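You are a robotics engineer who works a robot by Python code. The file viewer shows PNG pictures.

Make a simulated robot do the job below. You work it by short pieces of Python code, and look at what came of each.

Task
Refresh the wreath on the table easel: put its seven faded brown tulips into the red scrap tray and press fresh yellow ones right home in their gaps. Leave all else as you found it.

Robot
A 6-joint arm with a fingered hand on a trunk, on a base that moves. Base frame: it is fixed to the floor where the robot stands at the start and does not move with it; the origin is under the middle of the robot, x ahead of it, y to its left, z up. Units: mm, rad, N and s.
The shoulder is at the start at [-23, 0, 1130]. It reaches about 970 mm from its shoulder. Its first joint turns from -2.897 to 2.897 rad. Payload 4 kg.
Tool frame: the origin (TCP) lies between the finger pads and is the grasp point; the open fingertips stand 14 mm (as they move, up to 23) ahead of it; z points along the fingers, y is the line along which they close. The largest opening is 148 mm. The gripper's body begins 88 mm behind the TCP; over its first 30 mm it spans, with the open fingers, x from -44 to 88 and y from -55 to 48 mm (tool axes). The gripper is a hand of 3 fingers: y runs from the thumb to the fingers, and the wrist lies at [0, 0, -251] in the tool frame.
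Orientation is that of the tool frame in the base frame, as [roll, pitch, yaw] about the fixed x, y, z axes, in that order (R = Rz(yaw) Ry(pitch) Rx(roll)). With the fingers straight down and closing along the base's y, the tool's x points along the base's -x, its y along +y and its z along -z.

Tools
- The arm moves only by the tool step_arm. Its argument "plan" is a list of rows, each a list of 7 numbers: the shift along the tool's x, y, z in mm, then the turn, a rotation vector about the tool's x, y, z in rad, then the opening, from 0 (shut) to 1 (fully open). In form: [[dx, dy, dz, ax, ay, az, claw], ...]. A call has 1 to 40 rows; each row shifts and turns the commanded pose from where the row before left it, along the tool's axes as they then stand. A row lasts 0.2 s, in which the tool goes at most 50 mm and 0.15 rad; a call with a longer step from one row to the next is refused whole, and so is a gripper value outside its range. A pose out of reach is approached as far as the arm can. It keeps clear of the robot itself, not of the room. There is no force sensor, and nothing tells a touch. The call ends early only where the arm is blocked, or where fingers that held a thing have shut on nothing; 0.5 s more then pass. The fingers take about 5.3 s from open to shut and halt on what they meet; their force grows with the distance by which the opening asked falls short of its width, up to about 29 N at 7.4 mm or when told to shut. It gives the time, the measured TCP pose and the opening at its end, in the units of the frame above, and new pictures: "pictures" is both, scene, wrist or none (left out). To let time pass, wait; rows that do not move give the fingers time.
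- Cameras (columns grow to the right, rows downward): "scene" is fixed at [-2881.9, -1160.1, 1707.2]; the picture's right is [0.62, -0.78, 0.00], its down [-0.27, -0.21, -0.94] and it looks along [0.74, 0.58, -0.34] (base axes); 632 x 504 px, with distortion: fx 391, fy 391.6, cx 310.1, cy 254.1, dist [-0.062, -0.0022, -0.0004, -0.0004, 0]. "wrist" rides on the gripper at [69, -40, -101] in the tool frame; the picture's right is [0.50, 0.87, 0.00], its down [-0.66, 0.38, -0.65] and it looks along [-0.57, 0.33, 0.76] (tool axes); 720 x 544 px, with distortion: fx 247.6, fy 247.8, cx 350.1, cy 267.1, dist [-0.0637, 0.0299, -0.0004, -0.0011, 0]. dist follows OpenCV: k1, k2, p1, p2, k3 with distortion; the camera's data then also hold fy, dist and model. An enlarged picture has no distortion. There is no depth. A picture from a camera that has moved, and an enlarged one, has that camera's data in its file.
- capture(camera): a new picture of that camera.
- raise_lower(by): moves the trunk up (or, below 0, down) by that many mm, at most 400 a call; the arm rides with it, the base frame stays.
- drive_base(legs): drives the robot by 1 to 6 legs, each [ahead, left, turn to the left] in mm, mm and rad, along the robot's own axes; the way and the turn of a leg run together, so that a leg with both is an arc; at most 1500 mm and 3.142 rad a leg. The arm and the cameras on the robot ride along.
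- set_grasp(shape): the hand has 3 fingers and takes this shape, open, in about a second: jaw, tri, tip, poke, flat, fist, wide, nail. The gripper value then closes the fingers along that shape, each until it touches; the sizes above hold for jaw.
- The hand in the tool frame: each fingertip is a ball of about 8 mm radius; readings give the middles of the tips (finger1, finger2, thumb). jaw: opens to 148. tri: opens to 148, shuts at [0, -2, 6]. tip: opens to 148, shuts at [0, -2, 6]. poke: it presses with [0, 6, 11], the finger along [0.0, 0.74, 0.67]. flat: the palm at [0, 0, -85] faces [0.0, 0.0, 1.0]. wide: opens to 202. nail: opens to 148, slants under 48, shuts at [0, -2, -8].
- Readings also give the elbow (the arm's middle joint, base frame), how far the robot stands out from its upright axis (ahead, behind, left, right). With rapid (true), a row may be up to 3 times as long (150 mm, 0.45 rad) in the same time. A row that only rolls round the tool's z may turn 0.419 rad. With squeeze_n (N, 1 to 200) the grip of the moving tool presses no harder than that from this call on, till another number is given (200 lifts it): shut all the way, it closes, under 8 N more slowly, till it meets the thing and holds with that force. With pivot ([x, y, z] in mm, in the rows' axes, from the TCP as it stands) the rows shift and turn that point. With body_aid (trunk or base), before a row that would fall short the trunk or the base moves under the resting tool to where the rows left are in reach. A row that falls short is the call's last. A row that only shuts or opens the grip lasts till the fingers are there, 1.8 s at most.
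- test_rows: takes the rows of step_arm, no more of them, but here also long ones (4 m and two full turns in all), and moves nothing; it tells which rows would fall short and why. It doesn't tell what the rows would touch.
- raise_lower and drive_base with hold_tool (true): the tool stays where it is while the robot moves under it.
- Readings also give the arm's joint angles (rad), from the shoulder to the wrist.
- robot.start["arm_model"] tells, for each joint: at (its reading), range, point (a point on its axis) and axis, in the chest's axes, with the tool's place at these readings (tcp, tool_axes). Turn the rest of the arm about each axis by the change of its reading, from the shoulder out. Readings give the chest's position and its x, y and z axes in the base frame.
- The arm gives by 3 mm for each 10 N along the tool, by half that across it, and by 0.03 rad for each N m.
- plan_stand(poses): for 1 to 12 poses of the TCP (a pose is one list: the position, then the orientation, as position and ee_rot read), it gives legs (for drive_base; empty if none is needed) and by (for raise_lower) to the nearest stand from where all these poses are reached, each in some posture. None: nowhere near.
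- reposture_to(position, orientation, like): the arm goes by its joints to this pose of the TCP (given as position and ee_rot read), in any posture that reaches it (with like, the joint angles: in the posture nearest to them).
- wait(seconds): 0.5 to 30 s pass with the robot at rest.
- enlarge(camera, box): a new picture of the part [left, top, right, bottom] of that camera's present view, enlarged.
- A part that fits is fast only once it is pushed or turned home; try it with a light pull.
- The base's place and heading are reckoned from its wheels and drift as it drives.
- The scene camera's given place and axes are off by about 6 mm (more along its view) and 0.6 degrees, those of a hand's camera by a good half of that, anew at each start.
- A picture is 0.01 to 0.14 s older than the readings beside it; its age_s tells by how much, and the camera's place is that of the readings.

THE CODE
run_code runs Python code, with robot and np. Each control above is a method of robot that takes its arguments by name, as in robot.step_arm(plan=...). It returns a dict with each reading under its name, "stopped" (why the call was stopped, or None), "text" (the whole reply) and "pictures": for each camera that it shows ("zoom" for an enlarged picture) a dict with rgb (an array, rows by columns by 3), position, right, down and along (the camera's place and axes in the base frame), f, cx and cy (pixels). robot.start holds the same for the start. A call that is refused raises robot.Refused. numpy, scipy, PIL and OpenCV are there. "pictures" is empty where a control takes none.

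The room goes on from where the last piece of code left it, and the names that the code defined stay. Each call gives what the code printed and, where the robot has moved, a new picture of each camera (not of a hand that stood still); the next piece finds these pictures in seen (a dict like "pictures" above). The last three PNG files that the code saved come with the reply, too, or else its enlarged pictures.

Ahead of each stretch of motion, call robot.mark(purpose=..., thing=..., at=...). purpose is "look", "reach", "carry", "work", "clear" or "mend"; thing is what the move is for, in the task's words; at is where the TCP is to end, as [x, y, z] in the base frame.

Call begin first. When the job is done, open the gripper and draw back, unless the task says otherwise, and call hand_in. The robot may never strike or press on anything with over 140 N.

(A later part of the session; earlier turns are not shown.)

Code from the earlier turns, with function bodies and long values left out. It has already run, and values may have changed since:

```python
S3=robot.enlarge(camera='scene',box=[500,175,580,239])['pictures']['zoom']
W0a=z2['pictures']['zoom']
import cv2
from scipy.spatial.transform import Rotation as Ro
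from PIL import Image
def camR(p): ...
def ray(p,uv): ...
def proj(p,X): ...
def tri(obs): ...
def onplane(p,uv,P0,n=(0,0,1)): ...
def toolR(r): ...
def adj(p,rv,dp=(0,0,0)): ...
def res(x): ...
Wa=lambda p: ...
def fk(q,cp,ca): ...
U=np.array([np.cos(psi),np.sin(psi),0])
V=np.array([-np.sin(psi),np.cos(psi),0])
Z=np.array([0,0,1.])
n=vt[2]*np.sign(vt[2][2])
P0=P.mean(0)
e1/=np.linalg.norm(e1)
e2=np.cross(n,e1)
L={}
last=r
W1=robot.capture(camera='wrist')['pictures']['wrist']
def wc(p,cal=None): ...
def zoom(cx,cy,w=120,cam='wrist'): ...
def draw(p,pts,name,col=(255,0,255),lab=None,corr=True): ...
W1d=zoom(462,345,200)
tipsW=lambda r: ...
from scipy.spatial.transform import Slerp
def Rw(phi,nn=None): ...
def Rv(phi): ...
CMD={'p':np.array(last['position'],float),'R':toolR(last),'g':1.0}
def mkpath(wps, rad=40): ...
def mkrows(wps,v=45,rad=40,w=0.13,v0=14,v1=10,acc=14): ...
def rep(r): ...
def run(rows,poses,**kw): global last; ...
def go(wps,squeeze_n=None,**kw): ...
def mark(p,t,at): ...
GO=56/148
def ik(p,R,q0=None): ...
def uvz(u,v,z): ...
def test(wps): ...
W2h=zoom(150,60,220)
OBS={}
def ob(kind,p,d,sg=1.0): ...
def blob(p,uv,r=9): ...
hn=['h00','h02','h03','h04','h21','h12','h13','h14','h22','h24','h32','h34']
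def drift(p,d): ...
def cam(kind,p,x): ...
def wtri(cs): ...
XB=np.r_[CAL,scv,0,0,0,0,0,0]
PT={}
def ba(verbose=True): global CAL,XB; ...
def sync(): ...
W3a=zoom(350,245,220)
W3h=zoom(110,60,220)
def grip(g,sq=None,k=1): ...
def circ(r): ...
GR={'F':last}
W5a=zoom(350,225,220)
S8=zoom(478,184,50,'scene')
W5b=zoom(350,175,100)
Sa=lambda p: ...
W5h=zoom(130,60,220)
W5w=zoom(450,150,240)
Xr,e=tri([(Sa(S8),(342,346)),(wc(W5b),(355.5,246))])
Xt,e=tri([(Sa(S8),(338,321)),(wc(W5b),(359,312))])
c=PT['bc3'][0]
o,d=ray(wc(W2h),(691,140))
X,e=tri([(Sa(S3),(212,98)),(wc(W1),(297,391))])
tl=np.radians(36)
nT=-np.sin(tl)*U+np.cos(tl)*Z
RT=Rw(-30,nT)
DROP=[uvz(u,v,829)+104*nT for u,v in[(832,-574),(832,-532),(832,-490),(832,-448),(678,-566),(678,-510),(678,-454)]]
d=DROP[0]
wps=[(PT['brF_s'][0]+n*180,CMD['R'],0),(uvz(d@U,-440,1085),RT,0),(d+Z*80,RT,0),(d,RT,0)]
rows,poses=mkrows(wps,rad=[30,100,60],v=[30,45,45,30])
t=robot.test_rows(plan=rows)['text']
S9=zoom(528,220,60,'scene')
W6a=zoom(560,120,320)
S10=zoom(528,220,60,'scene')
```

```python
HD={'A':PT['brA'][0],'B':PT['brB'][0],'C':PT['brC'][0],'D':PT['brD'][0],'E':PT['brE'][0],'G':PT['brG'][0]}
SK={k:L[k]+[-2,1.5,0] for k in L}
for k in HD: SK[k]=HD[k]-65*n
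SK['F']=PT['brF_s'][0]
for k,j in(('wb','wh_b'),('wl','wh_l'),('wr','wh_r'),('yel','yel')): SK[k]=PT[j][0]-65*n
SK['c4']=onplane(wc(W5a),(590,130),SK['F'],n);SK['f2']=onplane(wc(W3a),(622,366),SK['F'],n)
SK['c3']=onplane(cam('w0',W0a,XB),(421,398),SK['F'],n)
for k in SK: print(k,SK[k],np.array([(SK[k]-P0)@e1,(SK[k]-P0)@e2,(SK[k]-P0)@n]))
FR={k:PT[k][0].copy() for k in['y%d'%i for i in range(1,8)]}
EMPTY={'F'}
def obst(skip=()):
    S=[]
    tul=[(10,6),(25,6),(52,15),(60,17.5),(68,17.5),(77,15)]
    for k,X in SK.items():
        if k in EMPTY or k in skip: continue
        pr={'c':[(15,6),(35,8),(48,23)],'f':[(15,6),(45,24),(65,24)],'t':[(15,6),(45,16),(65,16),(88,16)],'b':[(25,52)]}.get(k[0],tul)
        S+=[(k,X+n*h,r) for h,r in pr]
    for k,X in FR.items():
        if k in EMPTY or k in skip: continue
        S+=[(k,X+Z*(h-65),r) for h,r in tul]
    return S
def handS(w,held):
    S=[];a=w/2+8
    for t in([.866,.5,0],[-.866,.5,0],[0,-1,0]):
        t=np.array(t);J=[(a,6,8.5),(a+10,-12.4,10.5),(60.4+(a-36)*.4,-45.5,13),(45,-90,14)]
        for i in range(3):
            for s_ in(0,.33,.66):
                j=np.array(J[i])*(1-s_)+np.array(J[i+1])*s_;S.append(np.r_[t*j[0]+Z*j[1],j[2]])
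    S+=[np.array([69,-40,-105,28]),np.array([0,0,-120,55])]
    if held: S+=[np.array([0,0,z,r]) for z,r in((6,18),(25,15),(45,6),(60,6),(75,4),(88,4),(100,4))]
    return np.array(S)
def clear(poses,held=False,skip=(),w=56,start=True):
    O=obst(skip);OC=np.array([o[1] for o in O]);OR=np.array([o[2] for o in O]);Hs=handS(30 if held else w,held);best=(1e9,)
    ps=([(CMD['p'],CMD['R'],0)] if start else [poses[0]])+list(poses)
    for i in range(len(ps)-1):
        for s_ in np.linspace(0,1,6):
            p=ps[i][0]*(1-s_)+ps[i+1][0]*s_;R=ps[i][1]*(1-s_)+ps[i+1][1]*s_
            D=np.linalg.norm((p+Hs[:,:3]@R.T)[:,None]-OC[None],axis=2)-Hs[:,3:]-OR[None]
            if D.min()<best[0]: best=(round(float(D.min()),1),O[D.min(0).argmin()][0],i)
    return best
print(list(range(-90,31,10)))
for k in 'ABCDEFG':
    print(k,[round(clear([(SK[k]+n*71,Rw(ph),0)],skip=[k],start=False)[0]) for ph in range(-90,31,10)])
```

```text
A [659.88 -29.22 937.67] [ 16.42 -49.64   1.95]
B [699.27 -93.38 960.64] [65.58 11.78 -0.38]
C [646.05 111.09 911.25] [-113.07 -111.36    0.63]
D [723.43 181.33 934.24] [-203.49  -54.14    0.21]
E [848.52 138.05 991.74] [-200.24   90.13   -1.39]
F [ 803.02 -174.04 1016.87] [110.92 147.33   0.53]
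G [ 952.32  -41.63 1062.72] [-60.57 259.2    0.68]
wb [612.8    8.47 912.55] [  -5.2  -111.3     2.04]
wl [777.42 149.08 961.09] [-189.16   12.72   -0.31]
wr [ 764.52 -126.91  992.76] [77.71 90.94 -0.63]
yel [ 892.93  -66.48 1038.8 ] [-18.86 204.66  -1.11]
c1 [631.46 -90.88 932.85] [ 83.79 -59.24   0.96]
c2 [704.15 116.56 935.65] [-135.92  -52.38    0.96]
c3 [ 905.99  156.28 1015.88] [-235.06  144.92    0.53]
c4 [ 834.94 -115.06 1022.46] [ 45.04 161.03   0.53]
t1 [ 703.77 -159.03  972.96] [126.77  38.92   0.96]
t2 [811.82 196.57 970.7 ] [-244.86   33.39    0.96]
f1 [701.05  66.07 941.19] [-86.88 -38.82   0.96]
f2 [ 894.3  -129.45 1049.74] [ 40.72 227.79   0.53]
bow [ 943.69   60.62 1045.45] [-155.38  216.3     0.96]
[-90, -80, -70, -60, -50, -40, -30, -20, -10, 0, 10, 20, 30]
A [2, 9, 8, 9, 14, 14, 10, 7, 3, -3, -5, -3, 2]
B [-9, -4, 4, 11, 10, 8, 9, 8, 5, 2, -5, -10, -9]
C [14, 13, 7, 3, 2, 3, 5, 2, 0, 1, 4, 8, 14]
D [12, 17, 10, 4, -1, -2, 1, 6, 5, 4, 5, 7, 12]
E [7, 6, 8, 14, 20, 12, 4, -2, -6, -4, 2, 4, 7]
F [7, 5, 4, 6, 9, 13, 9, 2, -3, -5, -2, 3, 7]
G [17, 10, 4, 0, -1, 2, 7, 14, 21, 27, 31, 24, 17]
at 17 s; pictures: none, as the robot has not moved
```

```python
PH={'A':-43,'B':-30,'C':34,'D':40,'E':-50,'F':-40,'G':5}
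def checked(wps,held=False,skip=(),minc=3,w=56,**kw):
    rows,poses=mkrows(wps,**kw);t=robot.test_rows(plan=rows)['text'].split('\n')[0];c=clear(poses,held,skip,w)
    print(len(rows),'rows;',t,'; clearance',c)
    assert t.startswith('every') and c[0]>=minc
    return rows,poses
def slerp(A,B,s): return Slerp([0,1],Ro.from_matrix([A,B]))(s).as_matrix()
def reach_brown(k,hstop,mid=()):
    R=Rw(PH[k]);p=CMD['p']
    wps=[(p+Z*125+V*25,slerp(CMD['R'],R,.15),GO)]+[(m,slerp(CMD['R'],R,s_),GO) for m,s_ in mid]+[(HD[k]+n*105,R,GO)]
    rad=[70]+[120]*len(mid)+[45];v=[45]*len(wps)
    if hstop<40: wps+=[(HD[k]+n*45,R,GO)];rad+=[0];v+=[30]
    wps+=[(HD[k]+n*hstop,R,GO)];v+=[18 if hstop<40 else 30]
    rows,poses=checked(wps,skip=[k],rad=rad,v=v,v1=6)
    mark('reach','faded brown tulip',HD[k]+6*n);run(rows,poses)
VW={}
def look(k,tag,w=220,name='a.png'):
    W=robot.capture(camera='wrist')['pictures']['wrist']
    z=zoom(*proj(wc(W),HD[k]-15*n),w);VW[k+tag]=z
    draw(z,[HD[k],HD[k]-65*n],name);print(proj(wc(z),[HD[k],HD[k]-65*n]),z['f'])
sync()
reach_brown('B',55)
look('B','h')
VW['Bh2']=zoom(*proj(wc(robot.capture(camera='wrist')['pictures']['wrist']),SK['A']+40*n),260);draw(VW['Bh2'],[HD['A'],SK['A'],SK['c1']],'b.png')
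```

```text
21 rows; every row is in reach ; clearance (34.8, 'wr', 20)
t 21.4 pos [651.5, -79.9, 1068.6] err(tool) [ 0.17 -2.02  1.19] mrad [-2. -4.  1.] w 56.0 tips [[31.5, 18.6, 4.3], [-30.8, 18.1, 6.1], [-0.8, -36.0, 5.4]] stopped None
[[358.31 310.49]
 [357.68 196.29]] 788.5
at 21 s; pictures: scene, wrist, a.png, b.png
```

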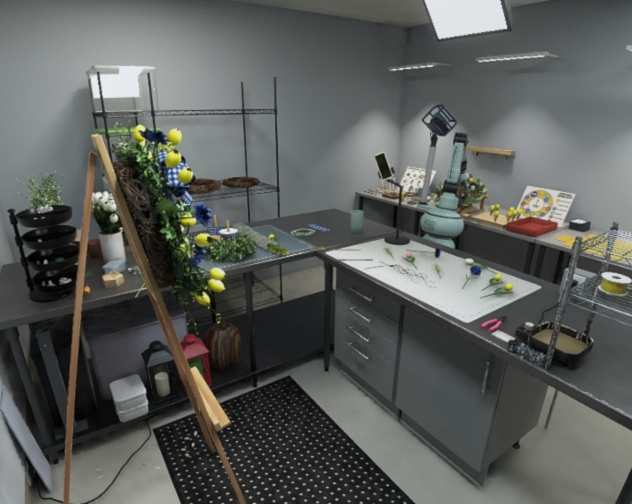

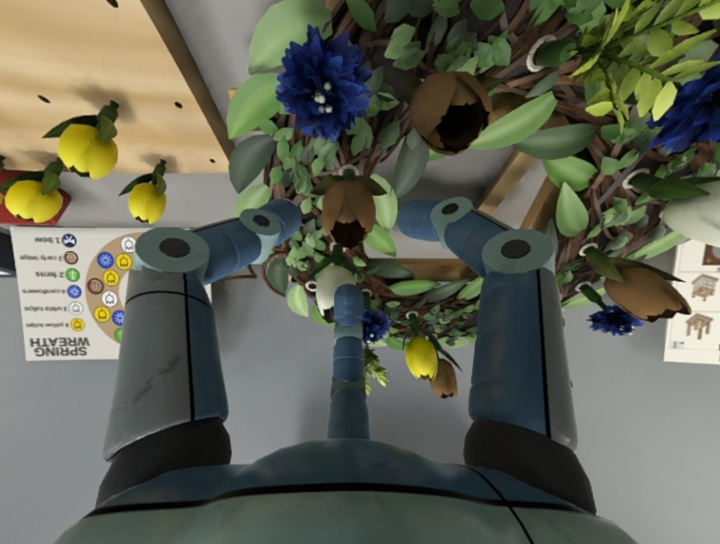

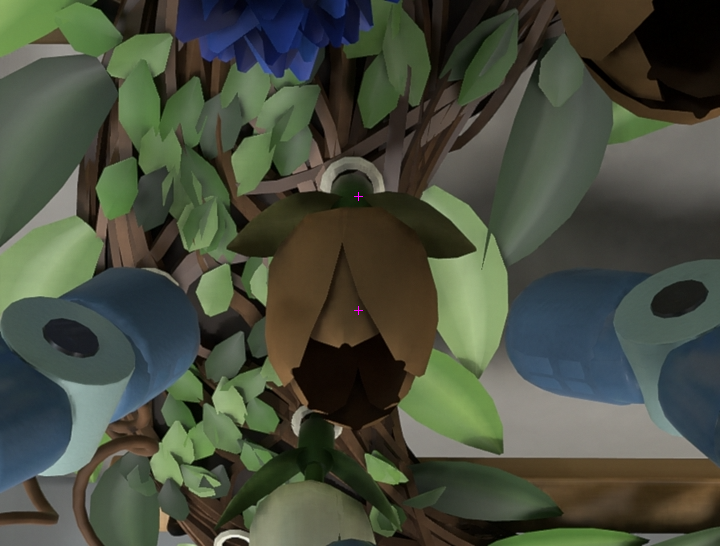

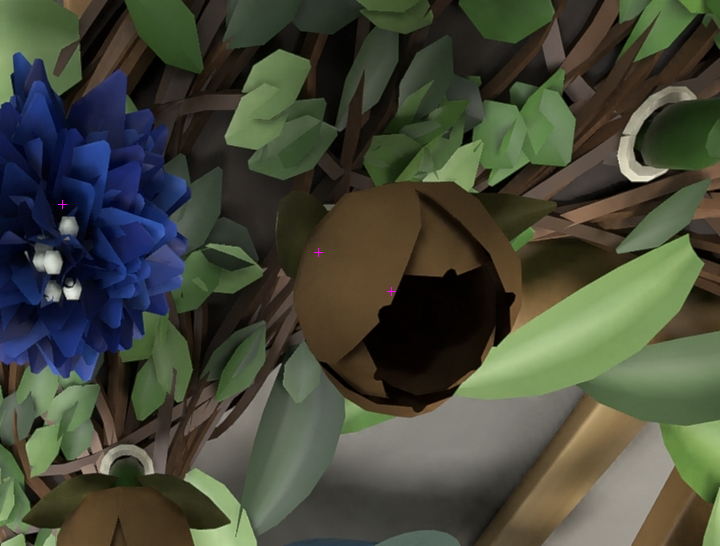

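```python
ob('w',VW['Bh'],{'brB':(352,316),'brB_s':(352.5,188)},2.5)
ob('w',VW['Bh2'],{'brA':(407,298)},4)
def addholes(maxn=6):
    W=robot.capture(camera='wrist')['pictures']['wrist'];got=[]
    for k in hn:
        X=PT[k][0];c=(X-W['position'])@camR(W)
        if c[2]<50 or np.hypot(*c[:2])/c[2]>1.7: continue
        uv=proj(wc(W),X)
        if not(15<uv[0]<705 and 15<uv[1]<195): continue
        z=zoom(*uv,140);q=proj(wc(z),X);r=int(z['f']/c[2]*9)
        try: b=blob(z,blob(z,q,r),r)
        except Exception: continue
        if np.all(np.isfinite(b)) and np.linalg.norm(np.array(b)-q)<r*.5:
            u,v=int(b[0]),int(b[1]);a=z['rgb'][v-r:v+r+1,u-r:u+r+1].astype(float).mean(2)
            edge=np.r_[a[0],a[-1],a[:,0],a[:,-1]]
            if edge.min()>.7*edge.max(): ob('w',z,{k:b},1.5);got.append((k,np.round((np.array(b)-q)*c[2]/z['f'],1)))
        if len(got)>=maxn: break
    print(got)
addholes()
VW['Bh3']=zoom(620,270,200);draw(VW['Bh3'],[HD['E'],SK['E'],SK['wl'],SK['c3']],'a.png')
VW['Bh4']=zoom(420,350,130);draw(VW['Bh4'],[HD['G'],SK['G'],SK['yel'],PT['yel'][0]],'b.png')
draw(VW['Bh3'],[HD['E'],SK['E'],SK['wl'],SK['c3']],'a.png')
```

```text
[('h22', array([ 0.2, -0.1])), ('h24', array([0. , 0.1])), ('h34', array([0.3, 0.4]))]
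at 21 s; pictures: b.png, a.png
```

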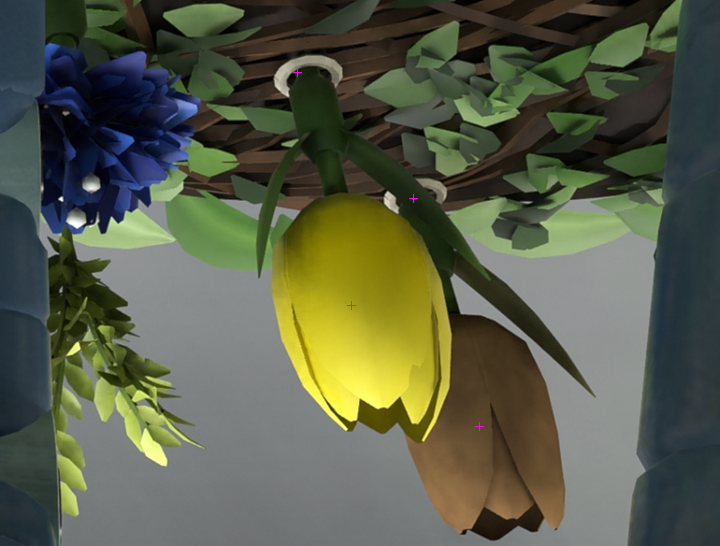

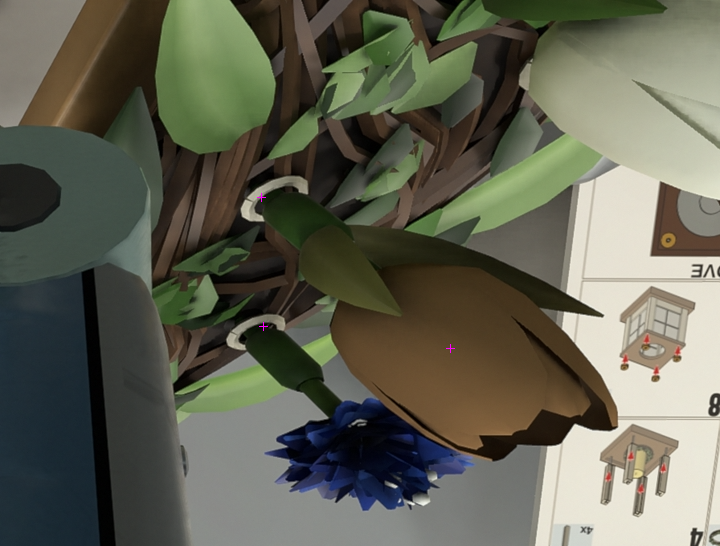

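```python
ob('w',VW['Bh3'],{'brE_s':(275,200),'c3_s':(256,333)},2);ob('w0',W0a,{'c3_s':(421,398)},2)
ob('w',VW['Bh4'],{'brG_s':(415,196),'yel_s':(308,77),'brG':(483,424),'yel':(362,310)},3)
ob('w',W5w,{'yel_s':(447,475)},2);ob('w',W1d,{'yel_s':(314,369)},4)
OBS['yel_s'].pop()
ba(False)
for k in PT:
    if k.endswith('_s'): print(k,PT[k],(PT[k][0]-P0)@n)
for k in 'ABCDEFG':
    if 'br%s_s'%k in PT:
        d=PT['br'+k][0]-PT['br%s_s'%k][0];print(k,np.array([d@e1,d@e2,d@n]))
    print(k,PT['br'+k])
SK['B']=PT['brB_s'][0];HD['B']=(SK['B']+65*n+PT['brB'][0])/2
def descend(k):
    sync();R=Rw(PH[k])
    rows,poses=checked([(HD[k]+38*n,R,GO),(HD[k]+5*n,R,GO)],skip=[k],v=[20,16],rad=10,v1=6,v0=10);run(rows,poses)
descend('B');look('B','g')
```

```text
cal [ 1.5   5.47 -3.06] [ 0.98 -0.79  1.36] sd [1.35 1.46 1.96] [0.51 0.69 1.4 ] drift [-4.37 -0.09] 0.5424120488146099 cost 19.888080515116833
wh_b_s (array([610.69,  11.6 , 911.68]), np.float64(0.3773798290034969)) 2.4522061544495695
corn_s (array([636.82, -87.71, 933.05]), np.float64(0.7193427921179129)) -0.5452072008808642
brC_s (array([645.93, 115.1 , 910.42]), np.float64(0.4687535536843116)) 0.42590407185947604
brE_s (array([848.72, 141.03, 993.04]), np.float64(0.636013461843537)) 0.09342894486316065
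brF_s (array([ 802.53, -173.81, 1017.53]), np.float64(1.0010069433003064)) 1.354875905495261
twig_s (array([ 706.54, -157.86,  973.15]), np.float64(0.3732780599774605)) 0.20532489995162093
brB_s (array([695.81, -93.54, 961.11]), np.float64(0.7154058210232653)) 1.373988820336545
c3_s (array([ 894.07,  147.11, 1022.01]), np.float64(0.26601959301099876)) 9.625930799698136
yel_s (array([ 892.29,  -63.55, 1040.78]), np.float64(0.27028863358049676)) 1.310511006134185
A (array([637.33, -18.68, 996.55]), np.float64(0.7459266265897423))
B [ 0.04  2.86 65.09]
B (array([ 672.94,  -86.29, 1021.68]), np.float64(0.5150361804906649))
C [ 3.41  1.87 65.85]
C (array([620.88, 119.5 , 971.28]), np.float64(0.027524568941937357))
D (array([698.24, 189.81, 994.37]), np.float64(0.024146896640082034))
E [ 2.4   0.49 64.26]
E (array([ 823.4 ,  146.59, 1051.89]), np.float64(0.07255651554612341))
F [ 0.27  1.84 64.07]
F (array([ 779.11, -166.63, 1076.76]), np.float64(0.9562146082062123))
G (array([ 929.16,  -32.29, 1121.93]), np.float64(0.5183057236064313))
4 rows; every row is in reach ; clearance (10.3, 'wr', 3)
t 22.7 pos [669.9, -85.1, 1027.1] err(tool) [-0.49  0.49 -1.32] mrad [ 7. -2. -2.] w 56.0 tips [[31.5, 18.6, 4.3], [-30.8, 18.1, 6.1], [-0.8, -36.0, 5.4]] stopped None
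[[359.18 326.84]
 [363.85 152.93]] 793.3
at 23 s; pictures: scene, wrist, a.png
```

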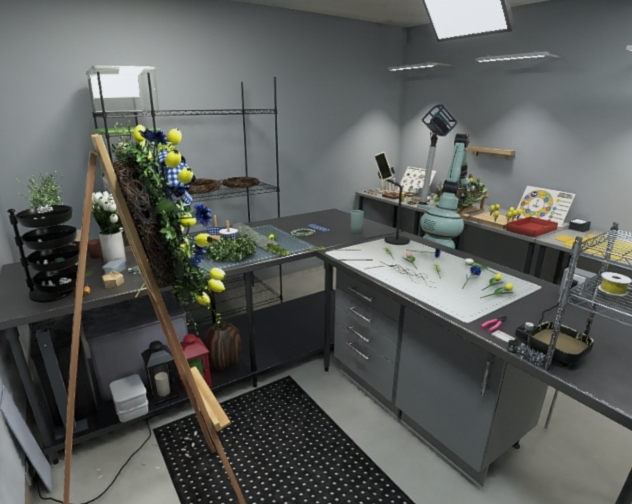

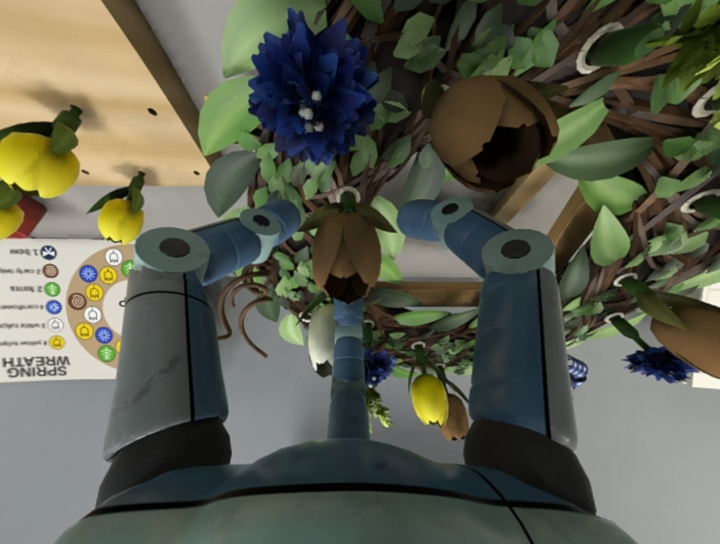

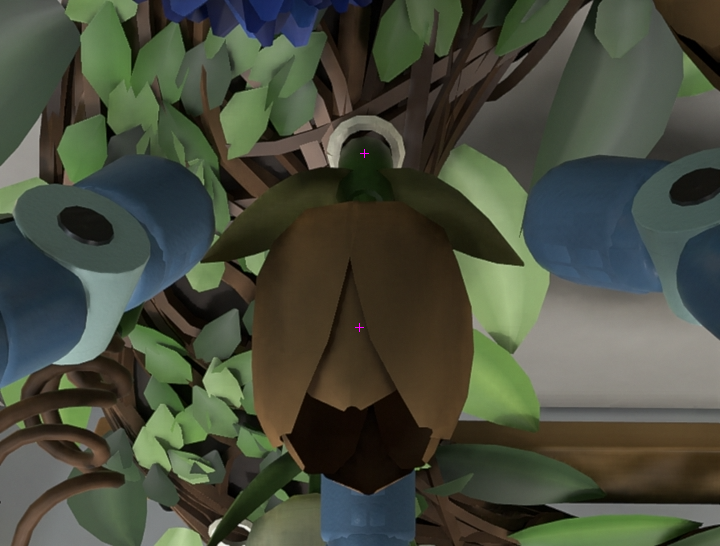

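```python
del OBS['c3_s'],PT['c3_s']
ob('w',VW['Bg'],{'brB_s':(366,153)},2)
def pull_and_drop(k,d,RD,mid,hl=220):
    grip(0,15);GR[k]=last;print(circ(last))
    assert 20<circ(last)[1]<27
    VW[k+'c']=zoom(350,245,220)
    p0=CMD['p'].copy();R=CMD['R'];EMPTY.add(k)
    wps=[(p0+10*n,R,0),(p0+50*n,R,0),(p0+(hl-70)*n,R,0)]+[(m,slerp(R,RD,s_),0) for m,s_ in mid]+[(d+Z*85,RD,0),(d,RD,0)]
    rows,poses=checked(wps,held=True,v=[4,16,35]+[45]*(len(mid)+1)+[30],rad=[0,0,40]+[90]*len(mid)+[55],v0=3)
    mark('carry','faded brown tulip',d);run(rows,poses)
    assert 20<circ(last)[1]<27
    mark('clear','faded brown tulip',d);grip(GO);sync()
    draw(VW[k+'c'],[],'a.png')
pull_and_drop('B',DROP[1],RT,[(uvz(700,-150,1140),.45),(uvz(760,-440,1085),.9)])
```

```text
t 24.2 pos [670.8, -84.3, 1025.2] err(tool) [0.22 1.29 0.66] mrad [ 4. -0. -4.] w 40.1 tips [[16.6, 4.3, 1.7], [-22.5, 12.6, 4.8], [0.0, -22.5, 3.3]] stopped None
(array([-4.94, -0.9 ,  3.27]), np.float64(22.154620638269073), array([ 674.41,  -88.86, 1023.79]))
28 rows; every row is in reach ; clearance (-0.1, 't1', 9)
Traceback (most recent call last):
  File "code25", line 15, in <module>
    pull_and_drop('B',DROP[1],RT,[(uvz(700,-150,1140),.45),(uvz(760,-440,1085),.9)])
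    ~~~~~~~~~~~~~^^^^^^^^^^^^^^^^^^^^^^^^^^^^^^^^^^^^^^^^^^^^^^^^^^^^^^^^^^^^^^^^^^^
  File "code25", line 10, in pull_and_drop
    rows,poses=checked(wps,held=True,v=[4,16,35]+[45]*(len(mid)+1)+[30],rad=[0,0,40]+[90]*len(mid)+[55],v0=3)
               ~~~~~~~^^^^^^^^^^^^^^^^^^^^^^^^^^^^^^^^^^^^^^^^^^^^^^^^^^^^^^^^^^^^^^^^^^^^^^^^^^^^^^^^^^^^^^^
  File "code22", line 6, in checked
    assert t.startswith('every') and c[0]>=minc
           ^^^^^^^^^^^^^^^^^^^^^^^^^^^^^^^^^^^^
AssertionError
at 24 s; pictures: scene, wrist, 087_zoom.png
```

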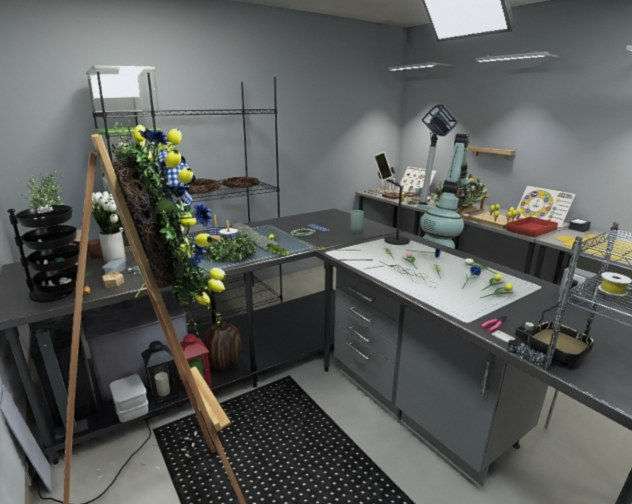

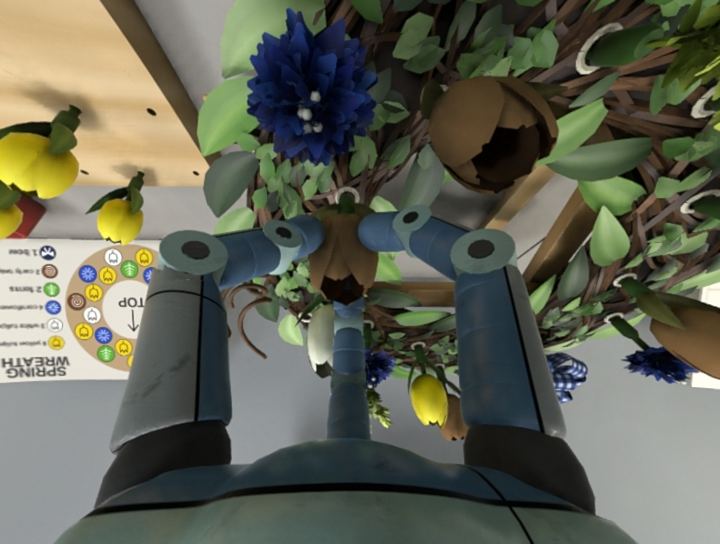

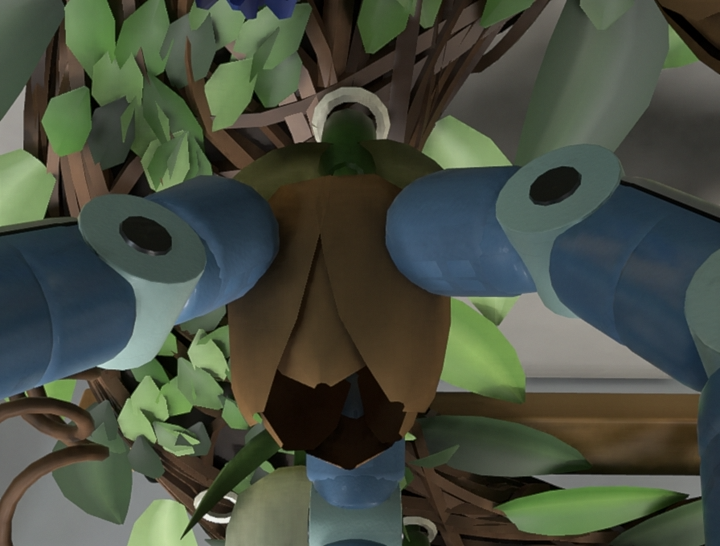

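```python
def close_on(k,sq=15):
    grip(0,sq);GR[k]=last;print(circ(last))
    VW[k+'c']=zoom(350,245,220)
    assert 20<circ(last)[1]<27
def pull_and_drop(k,d,RD,mid,hl=235):
    p0=CMD['p'].copy();R=CMD['R'];EMPTY.add(k)
    wps=[(p0+10*n,R,0),(p0+50*n,R,0),(p0+(hl-70)*n,R,0)]+[(m,slerp(R,RD,s_),0) for m,s_ in mid]+[(d+Z*85,RD,0),(d,RD,0)]
    rows,poses=checked(wps,held=True,v=[4,16,35]+[45]*(len(mid)+1)+[30],rad=[0,0,40]+[90]*len(mid)+[55],v0=3,minc=6)
    mark('carry','faded brown tulip',d);run(rows,poses)
    assert 20<circ(last)[1]<27
    VW[k+'t']=zoom(350,225,220);draw(VW[k+'t'],[],'a.png')
    mark('clear','faded brown tulip',d);grip(GO);sync()
pull_and_drop('B',DROP[1],RT,[(uvz(670,-100,1175),.35),(uvz(760,-440,1085),.9)])
```

```text
28 rows; every row is in reach ; clearance (18.2, 'wr', 0)
t 26.1 pos [637.2, -74.0, 1102.8] err(tool) [ 373.04  537.46 -231.01] mrad [107. 182.   4.] w 14.5 tips [[12.4, 6.8, 5.3], [-10.2, 5.4, 6.1], [-0.2, -17.5, 6.5]] stopped stopped in row 7: the held thing left the tool; the commanded pose is now the measured one
time_s: 26.1
position: [637.2, -74.0, 1102.8]
ee_rot: [2.923, 0.358, 2.27]
gripper_width: 14.5
shape: jaw
fingertips: [[12.4, 6.8, 5.3], [-10.2, 5.4, 6.1], [-0.2, -17.5, 6.5]]
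joint angles: [-0.518, -0.143, 0.0, 2.229, -0.459, 0.623, -0.206]
elbow: [246.2, -117.7, 1502.2]
joints allow a turn about the tool's z of: [3.142, -2.793]
trunk travel left (down, up): [-279.0, 38.0]
robot x, y, heading: [237.2, -106.5, -0.304]
stands out: [409.0, 275.0, 361.0, 260.0]
chest position: [188.8, -91.9, 1134.1]
chest axes: [[0.9467, -0.2954, -0.1285], [0.2979, 0.9546, -0.0001], [0.1227, -0.0382, 0.9917]]
stopped in row 7: the held thing left the tool; the commanded pose is now the measured one
Traceback (most recent call last):
  File "code26", line 14, in <module>
    pull_and_drop('B',DROP[1],RT,[(uvz(670,-100,1175),.35),(uvz(760,-440,1085),.9)])
    ~~~~~~~~~~~~~^^^^^^^^^^^^^^^^^^^^^^^^^^^^^^^^^^^^^^^^^^^^^^^^^^^^^^^^^^^^^^^^^^^
  File "code26", line 10, in pull_and_drop
    mark('carry','faded brown tulip',d);run(rows,poses)
                                        ~~~^^^^^^^^^^^^
  File "code10", line 59, in run
    if r['stopped']: print(r['text']);raise RuntimeError('stopped')
                                      ^^^^^^^^^^^^^^^^^^^^^^^^^^^^^
RuntimeError: stopped
at 26 s; pictures: scene, wrist
```

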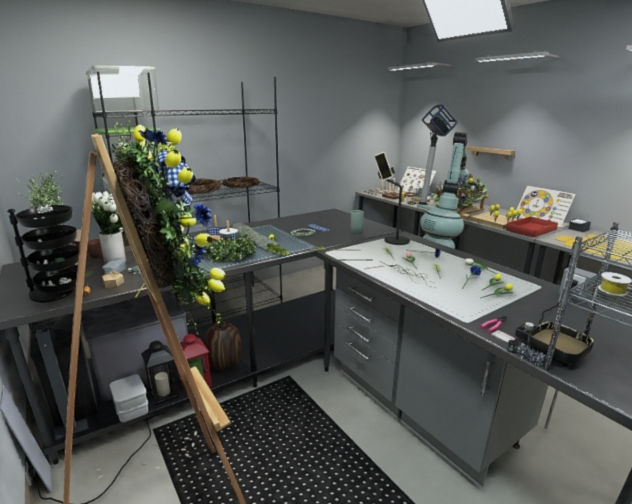

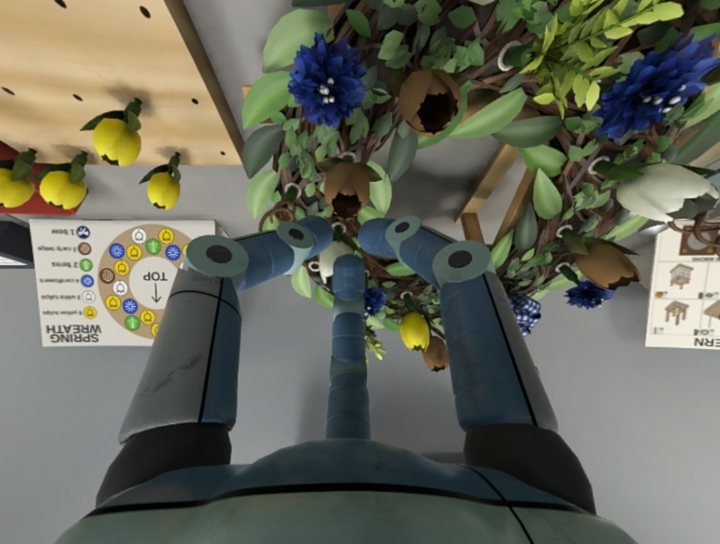

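```python
sync();EMPTY.discard('B');CMD['g']=0
look('B','s',w=130)
def profile(p,c,base,ax,name,sc=6,h0=-40,h1=110):
    o=np.array(c['position']);side=np.cross(ax,base-o);side/=np.linalg.norm(side)
    hh,xx=np.meshgrid(np.arange(h1,h0,-1/sc),np.arange(-40,40,1/sc),indexing='ij')
    uv=proj(c,(base+hh[...,None]*ax+xx[...,None]*side).reshape(-1,3)).reshape(*hh.shape,2).astype(np.float32)
    im=cv2.remap(np.ascontiguousarray(p['rgb']),uv[...,0],uv[...,1],cv2.INTER_CUBIC)
    for h in range(h0,h1,10):
        y=int((h1-h)*sc);cv2.line(im,(0,y),(60,y),(255,0,255),1);cv2.putText(im,str(h),(0,y-2),0,.4,(255,0,255))
    for x in(-17,0,17): cv2.line(im,(int((x+40)*sc),0),(int((x+40)*sc),im.shape[0]),(0,255,255),1)
    if name: Image.fromarray(im).save(name)
    return im
S11=zoom(508,215,36,'scene')
a=profile(S11,Sa(S11),np.r_[FR['y4'][:2],854.5],Z,None)
b=profile(VW['Bh4'],wc(VW['Bh4']),PT['yel_s'][0],n,None)
c=profile(S8,Sa(S8),Xt+n*33.5,n,None)
Image.fromarray(np.hstack([a,b,c])).save('b.png')
draw(VW['Bs'],[HD['B'],SK['B']],'a.png')
```

```text
[[358.   315.74]
 [360.22 170.72]] 1344.3
at 26 s; pictures: b.png, a.png
```

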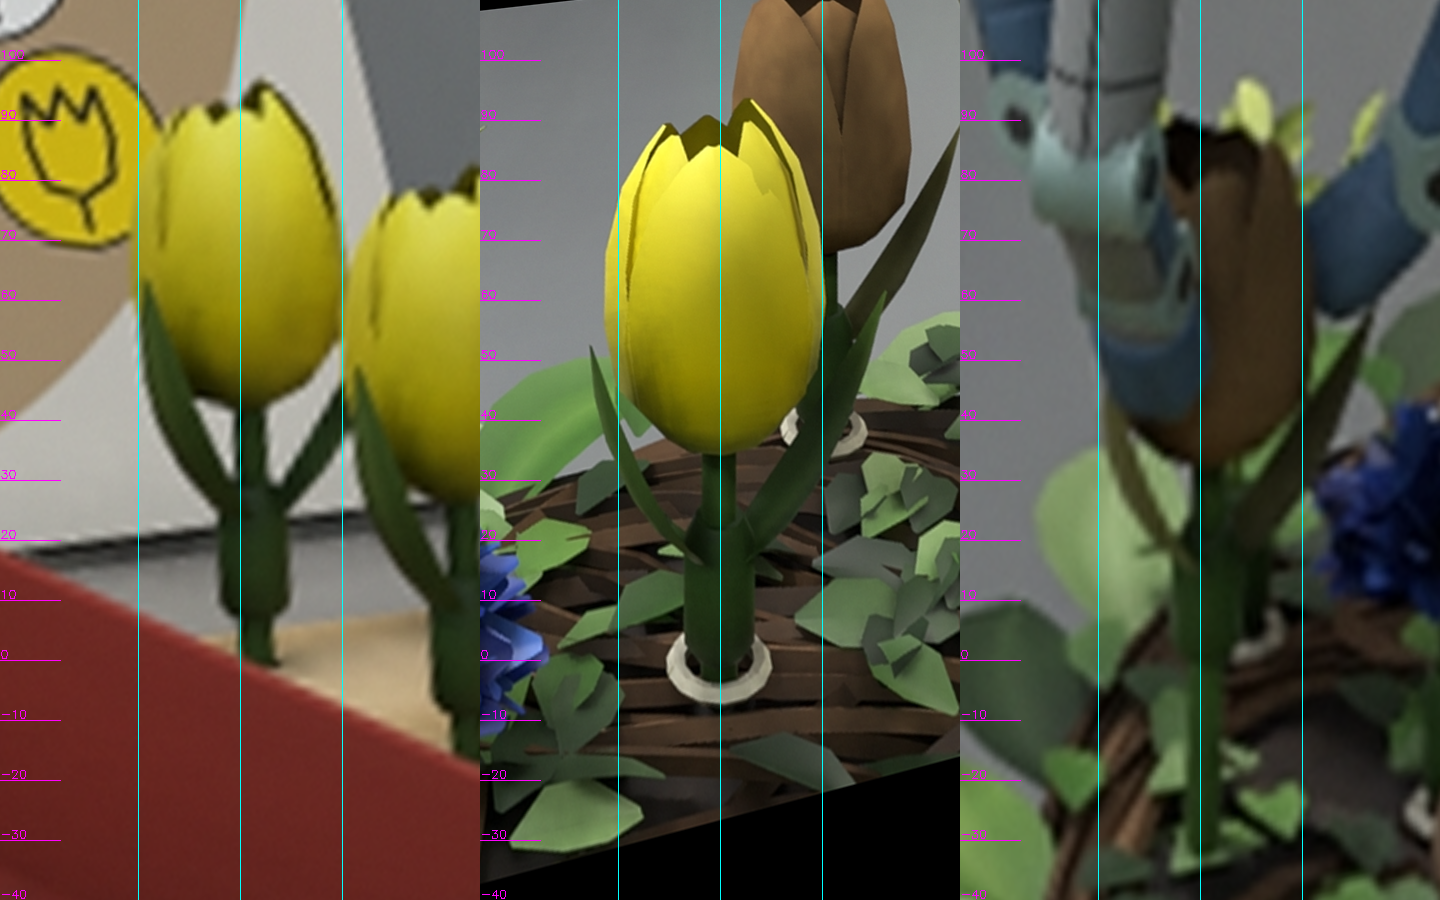

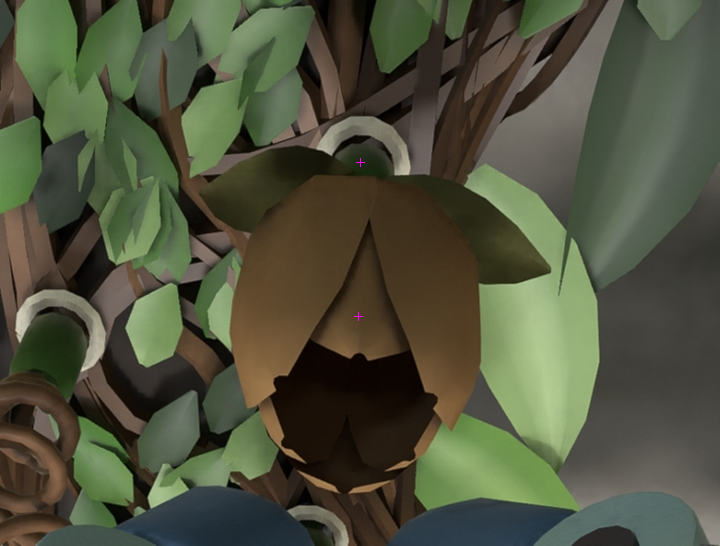

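```python
ob('w',VW['Bs'],{'brB_s':(363,164)},3)
ob('w',VW['Bs'],{'twig_s':(61,335)},3)
ba(False)
P0w=PT['brB_s'][0]
for k in 'BCE': SK[k]=PT['br%s_s'%k][0]
SK['A']=PT['brA'][0]-65*n;SK['D']=PT['brD'][0]-65*n;SK['G']=onplane(wc(VW['Bh4']),(415,196),P0w,n);print(SK['G'],PT['brG'][0]-65*n)
SK['yel']=PT['yel_s'][0];SK['t1']=PT['twig_s'][0];SK['c1']=PT['corn_s'][0];SK['wb']=PT['wh_b_s'][0]
for k in 'ABCDEFG': HD[k]=SK[k]+65*n
print(list(range(-90,51,10)))
for k in 'ABCDEG':
    print(k,[round(clear([(SK[k]+n*h,Rw(ph),0) for h in(75,56)],skip=[k],start=False,w=52)[0]) for ph in range(-90,51,10)])
GO=52/148;HG=56
mark('mend','faded brown tulip',SK['B']+HG*n)
R=Rw(PH['B'])
rows,poses=checked([(SK['B']+112*n,R,GO),(SK['B']+HG*n,R,GO)],skip=['B'],w=52,v=[6.5,16],rad=0,v1=6,v0=5);run(rows,poses)
look('B','g2',name='b.png')
close_on('B',20);draw(VW['Bc'],tipsW(last),'a.png')
```

```text
cal [ 0.96  5.76 -2.9 ] [ 0.94 -0.92  1.42] sd [1.36 1.43 1.94] [0.51 0.71 1.41] drift [-4.3  -0.22] 0.7269509434426098 cost 21.415271360512595
[ 949.34  -40.89 1062.88] [ 954.67  -40.27 1062.78]
[-90, -80, -70, -60, -50, -40, -30, -20, -10, 0, 10, 20, 30, 40, 50]
A [0, 1, 0, 3, 10, 10, 4, 0, -3, -4, -8, -6, 0, 1, 0]
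B [-15, -10, -2, 2, 7, 5, 6, 2, 1, 4, -5, -12, -15, -10, -2]
C [12, 10, 4, 0, -2, 1, -2, -5, -6, -4, 0, 6, 12, 10, 4]
D [8, 14, 7, 0, -6, -7, -3, 3, 0, -2, -1, 3, 8, 14, 7]
E [3, 1, 3, 9, 16, 11, 2, -7, -12, -10, -4, 0, 3, 1, 3]
G [12, 4, -3, -9, -10, -5, 2, 9, 17, 22, 27, 19, 12, 4, -3]
11 rows; every row is in reach ; clearance (6.3, 'wr', 10)
t 29.1 pos [674.7, -87.8, 1013.7] err(tool) [-1.62 -0.59 -0.23] mrad [ 3.  4. -0.] w 50.7 tips [[30.2, 17.5, 5.9], [-28.8, 16.6, 5.8], [-0.4, -33.7, 5.9]] stopped None
[[357.86 334.49]
 [359.78 133.95]] 795.0
t 30.2 pos [674.4, -87.6, 1012.6] err(tool) [-0.91 -0.88  0.63] mrad [ 3.  4. -0.] w 36.7 tips [[20.8, 10.7, 3.7], [-20.6, 12.3, 5.7], [0.6, -25.0, 5.4]] stopped None
(array([-0.38, -0.88,  4.93]), np.float64(24.1383549617129), array([ 675.91,  -89.09, 1008.04]))
at 30 s; pictures: scene, wrist, b.png, a.png
```

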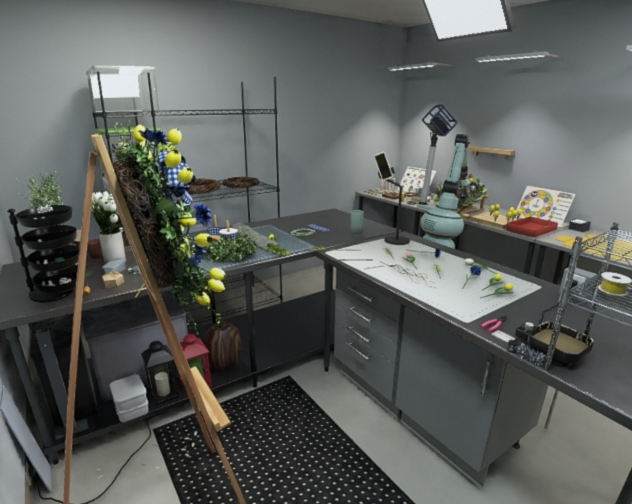

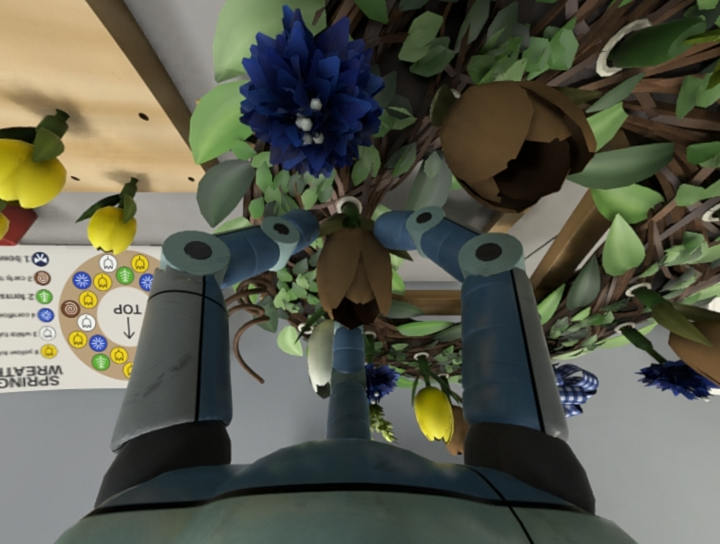

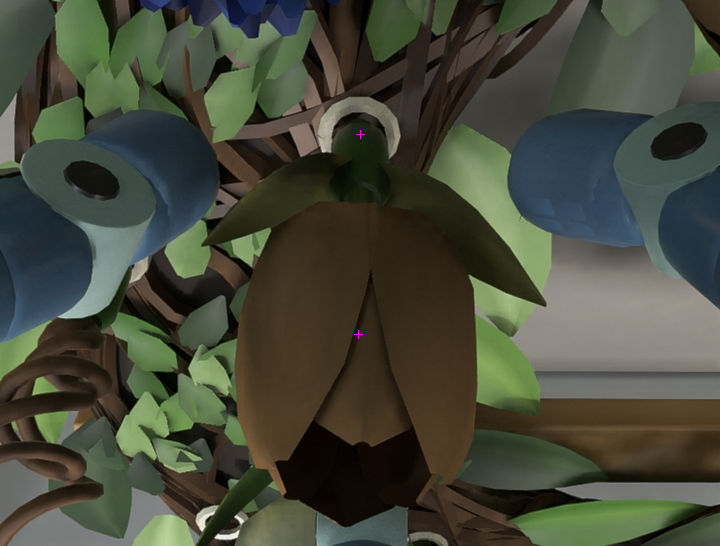

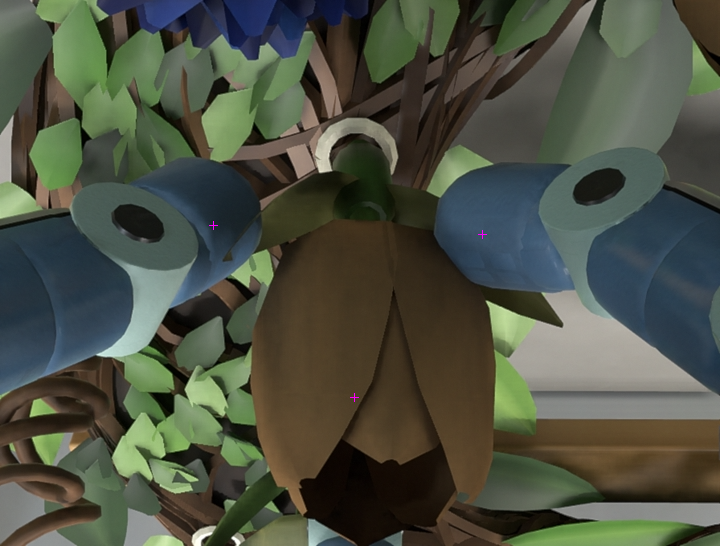

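```python
def pull(k,h=58):
    p0=CMD['p'].copy()
    mark('work','faded brown tulip',p0+h*n)
    go([(p0+12*n,CMD['R'],0),(p0+h*n,CMD['R'],0)],v=[4,16],v0=3,rad=0)
    print(circ(last));GR[k+'p']=last
    VW[k+'p']=zoom(350,240,240);VW[k+'p2']=zoom(350,180,100)
    draw(VW[k+'p'],[SK[k]],'a.png');draw(VW[k+'p2'],[SK[k]],'b.png');print(proj(wc(VW[k+'p2']),SK[k]))
pull('B')
```

```text
t 32.0 pos [650.5, -78.3, 1067.5] err(tool) [ 0.7   0.04 -1.93] mrad [1. 3. 1.] w 36.2 tips [[20.5, 12.9, 3.5], [-20.6, 12.3, 5.7], [0.6, -25.0, 5.4]] stopped None
(array([ 0.14, -0.59,  4.87]), np.float64(24.418917118669746), array([ 651.89,  -79.2 , 1062.88]))
[340.53 252.41]
at 32 s; pictures: scene, wrist, a.png, b.png
```

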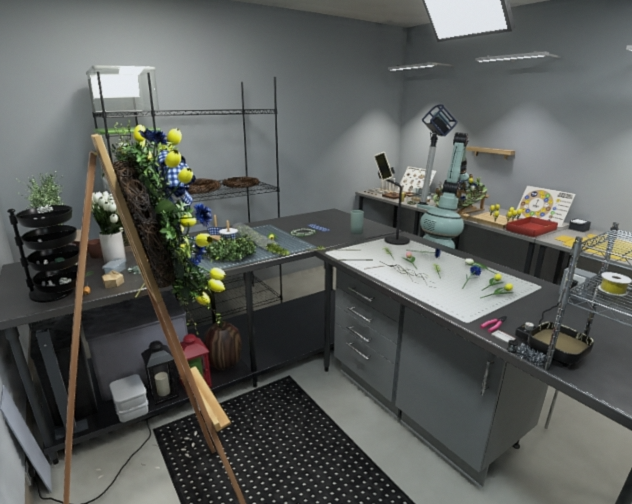

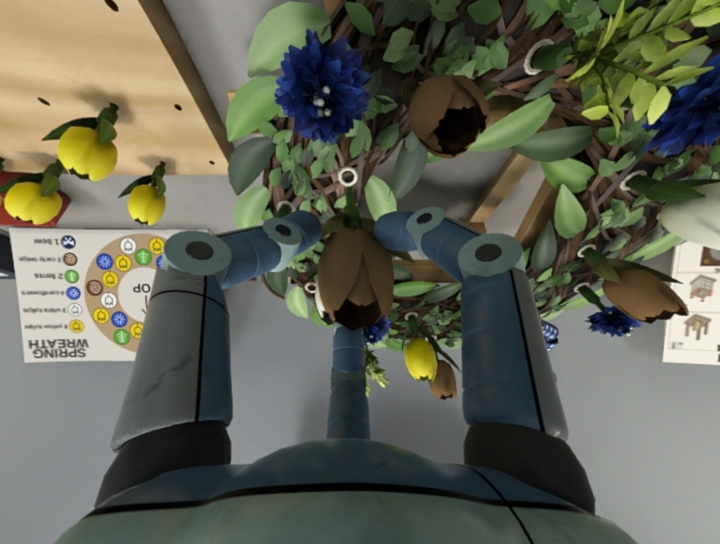

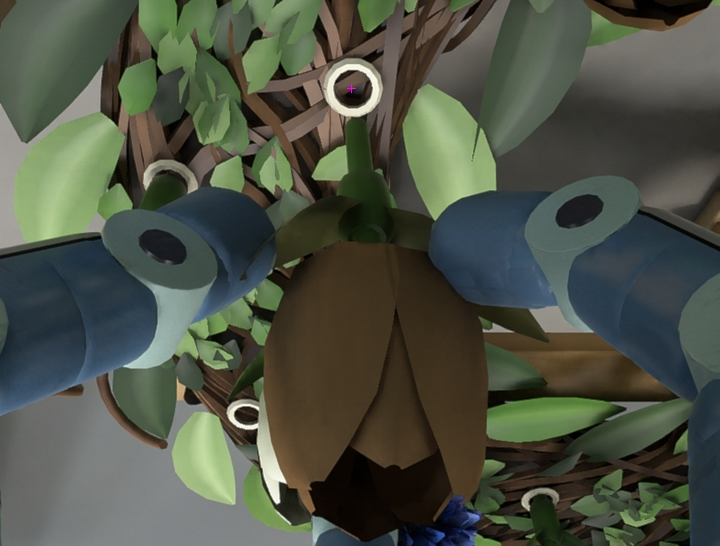

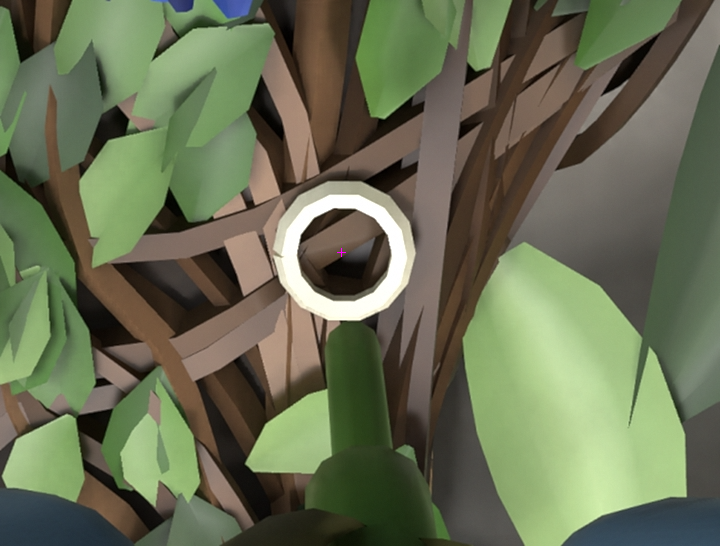

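```python
ob('w',VW['Bp2'],{'brB_s':(345,251)},1.5);ob('w',VW['Bp'],{'brF_s':(246,414)},2)
DROP=[uvz(u,v,829)+93*nT for u,v in[(832,-574),(832,-532),(832,-490),(832,-452)]]
def carry_drop(k,d,RD,mid,hl=210):
    R=CMD['R'];EMPTY.add(k)
    wps=[(SK[k]+hl*n,R,0)]+[(m,slerp(R,RD,s_),0) for m,s_ in mid]+[(d+Z*85,RD,0),(d,RD,0)]
    rows,poses=checked(wps,held=True,v=[35]+[45]*(len(mid)+1)+[30],rad=[40]+[90]*len(mid)+[55],minc=4)
    mark('carry','faded brown tulip',d);run(rows,poses)
    assert 18<circ(last)[1]<27
    mark('clear','faded brown tulip',d);grip(GO);sync()
carry_drop('B',DROP[1],RT,[(uvz(670,-100,1170),.35),(uvz(760,-440,1080),.9)],hl=215)
```

```text
23 rows; every row is in reach ; clearance (5.8, 't1', 4)
t 37.1 pos [581.3, -741.6, 905.5] err(tool) [-0.93 -0.95 -1.31] mrad [ 2.  2. -5.] w 36.2 tips [[20.3, 11.7, 4.6], [-20.6, 12.3, 5.7], [-0.4, -23.5, 5.3]] stopped None
t 38.1 pos [581.4, -742.0, 905.6] err(tool) [-1.31 -1.14 -1.27] mrad [ 2.  2. -5.] w 53.7 tips [[29.3, 17.2, 3.8], [-28.7, 16.8, 6.2], [0.1, -33.6, 4.8]] stopped None
at 38 s; pictures: scene, wrist
```

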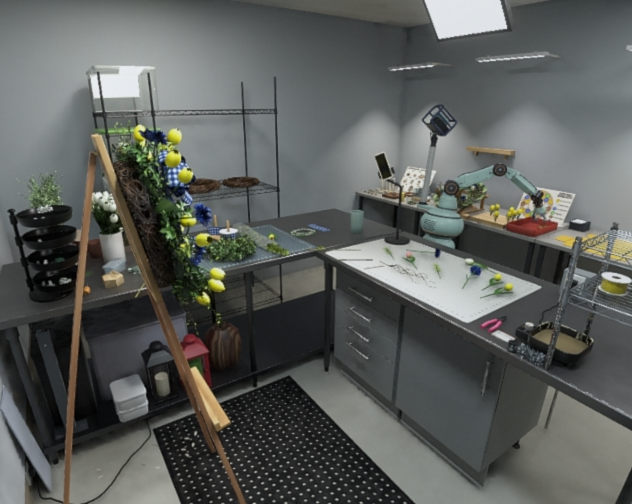

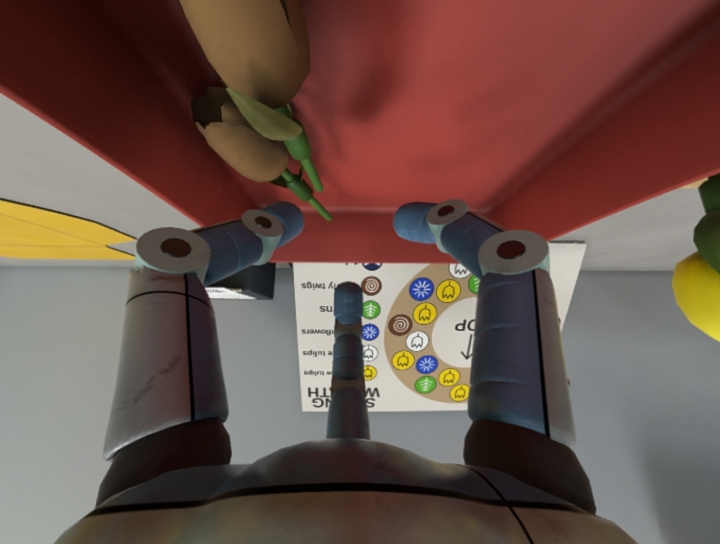

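```python
W=robot.capture(camera='wrist')['pictures']['wrist'];Image.fromarray(W['rgb']).save('b.png')
PH.update({'A':-45,'C':32})
def reach_brown(k,hstop,mid=()):
    R=Rw(PH[k]);p=CMD['p']
    wps=[(p+Z*125+V*25,slerp(CMD['R'],R,.15),GO)]+[(m,slerp(CMD['R'],R,s_),GO) for m,s_ in mid]+[(SK[k]+n*165,R,GO)]
    rad=[70]+[120]*len(mid)+[45];v=[45]*len(wps)
    if hstop<100: wps+=[(SK[k]+n*108,R,GO)];rad+=[0];v+=[30]
    wps+=[(SK[k]+n*hstop,R,GO)];v+=[16 if hstop<100 else 30]
    rows,poses=checked(wps,skip=[k],rad=rad,v=v,v1=6,w=52)
    mark('reach','faded brown tulip',SK[k]+HG*n);run(rows,poses)
reach_brown('A',115)
look('A','h')
Image.fromarray(W['rgb']).save('b.png')
```

```text
22 rows; every row is in reach ; clearance (32.5, 't1', 16)
t 43.4 pos [618.6, -12.8, 1043.6] err(tool) [-0.88  1.05 -0.45] mrad [-2.  1.  3.] w 54.1 tips [[29.3, 17.2, 3.8], [-28.7, 16.8, 6.2], [0.1, -33.6, 4.8]] stopped None
[[357.55 310.5 ]
 [361.44 196.93]] 788.2
at 43 s; pictures: scene, wrist, a.png, b.png
```

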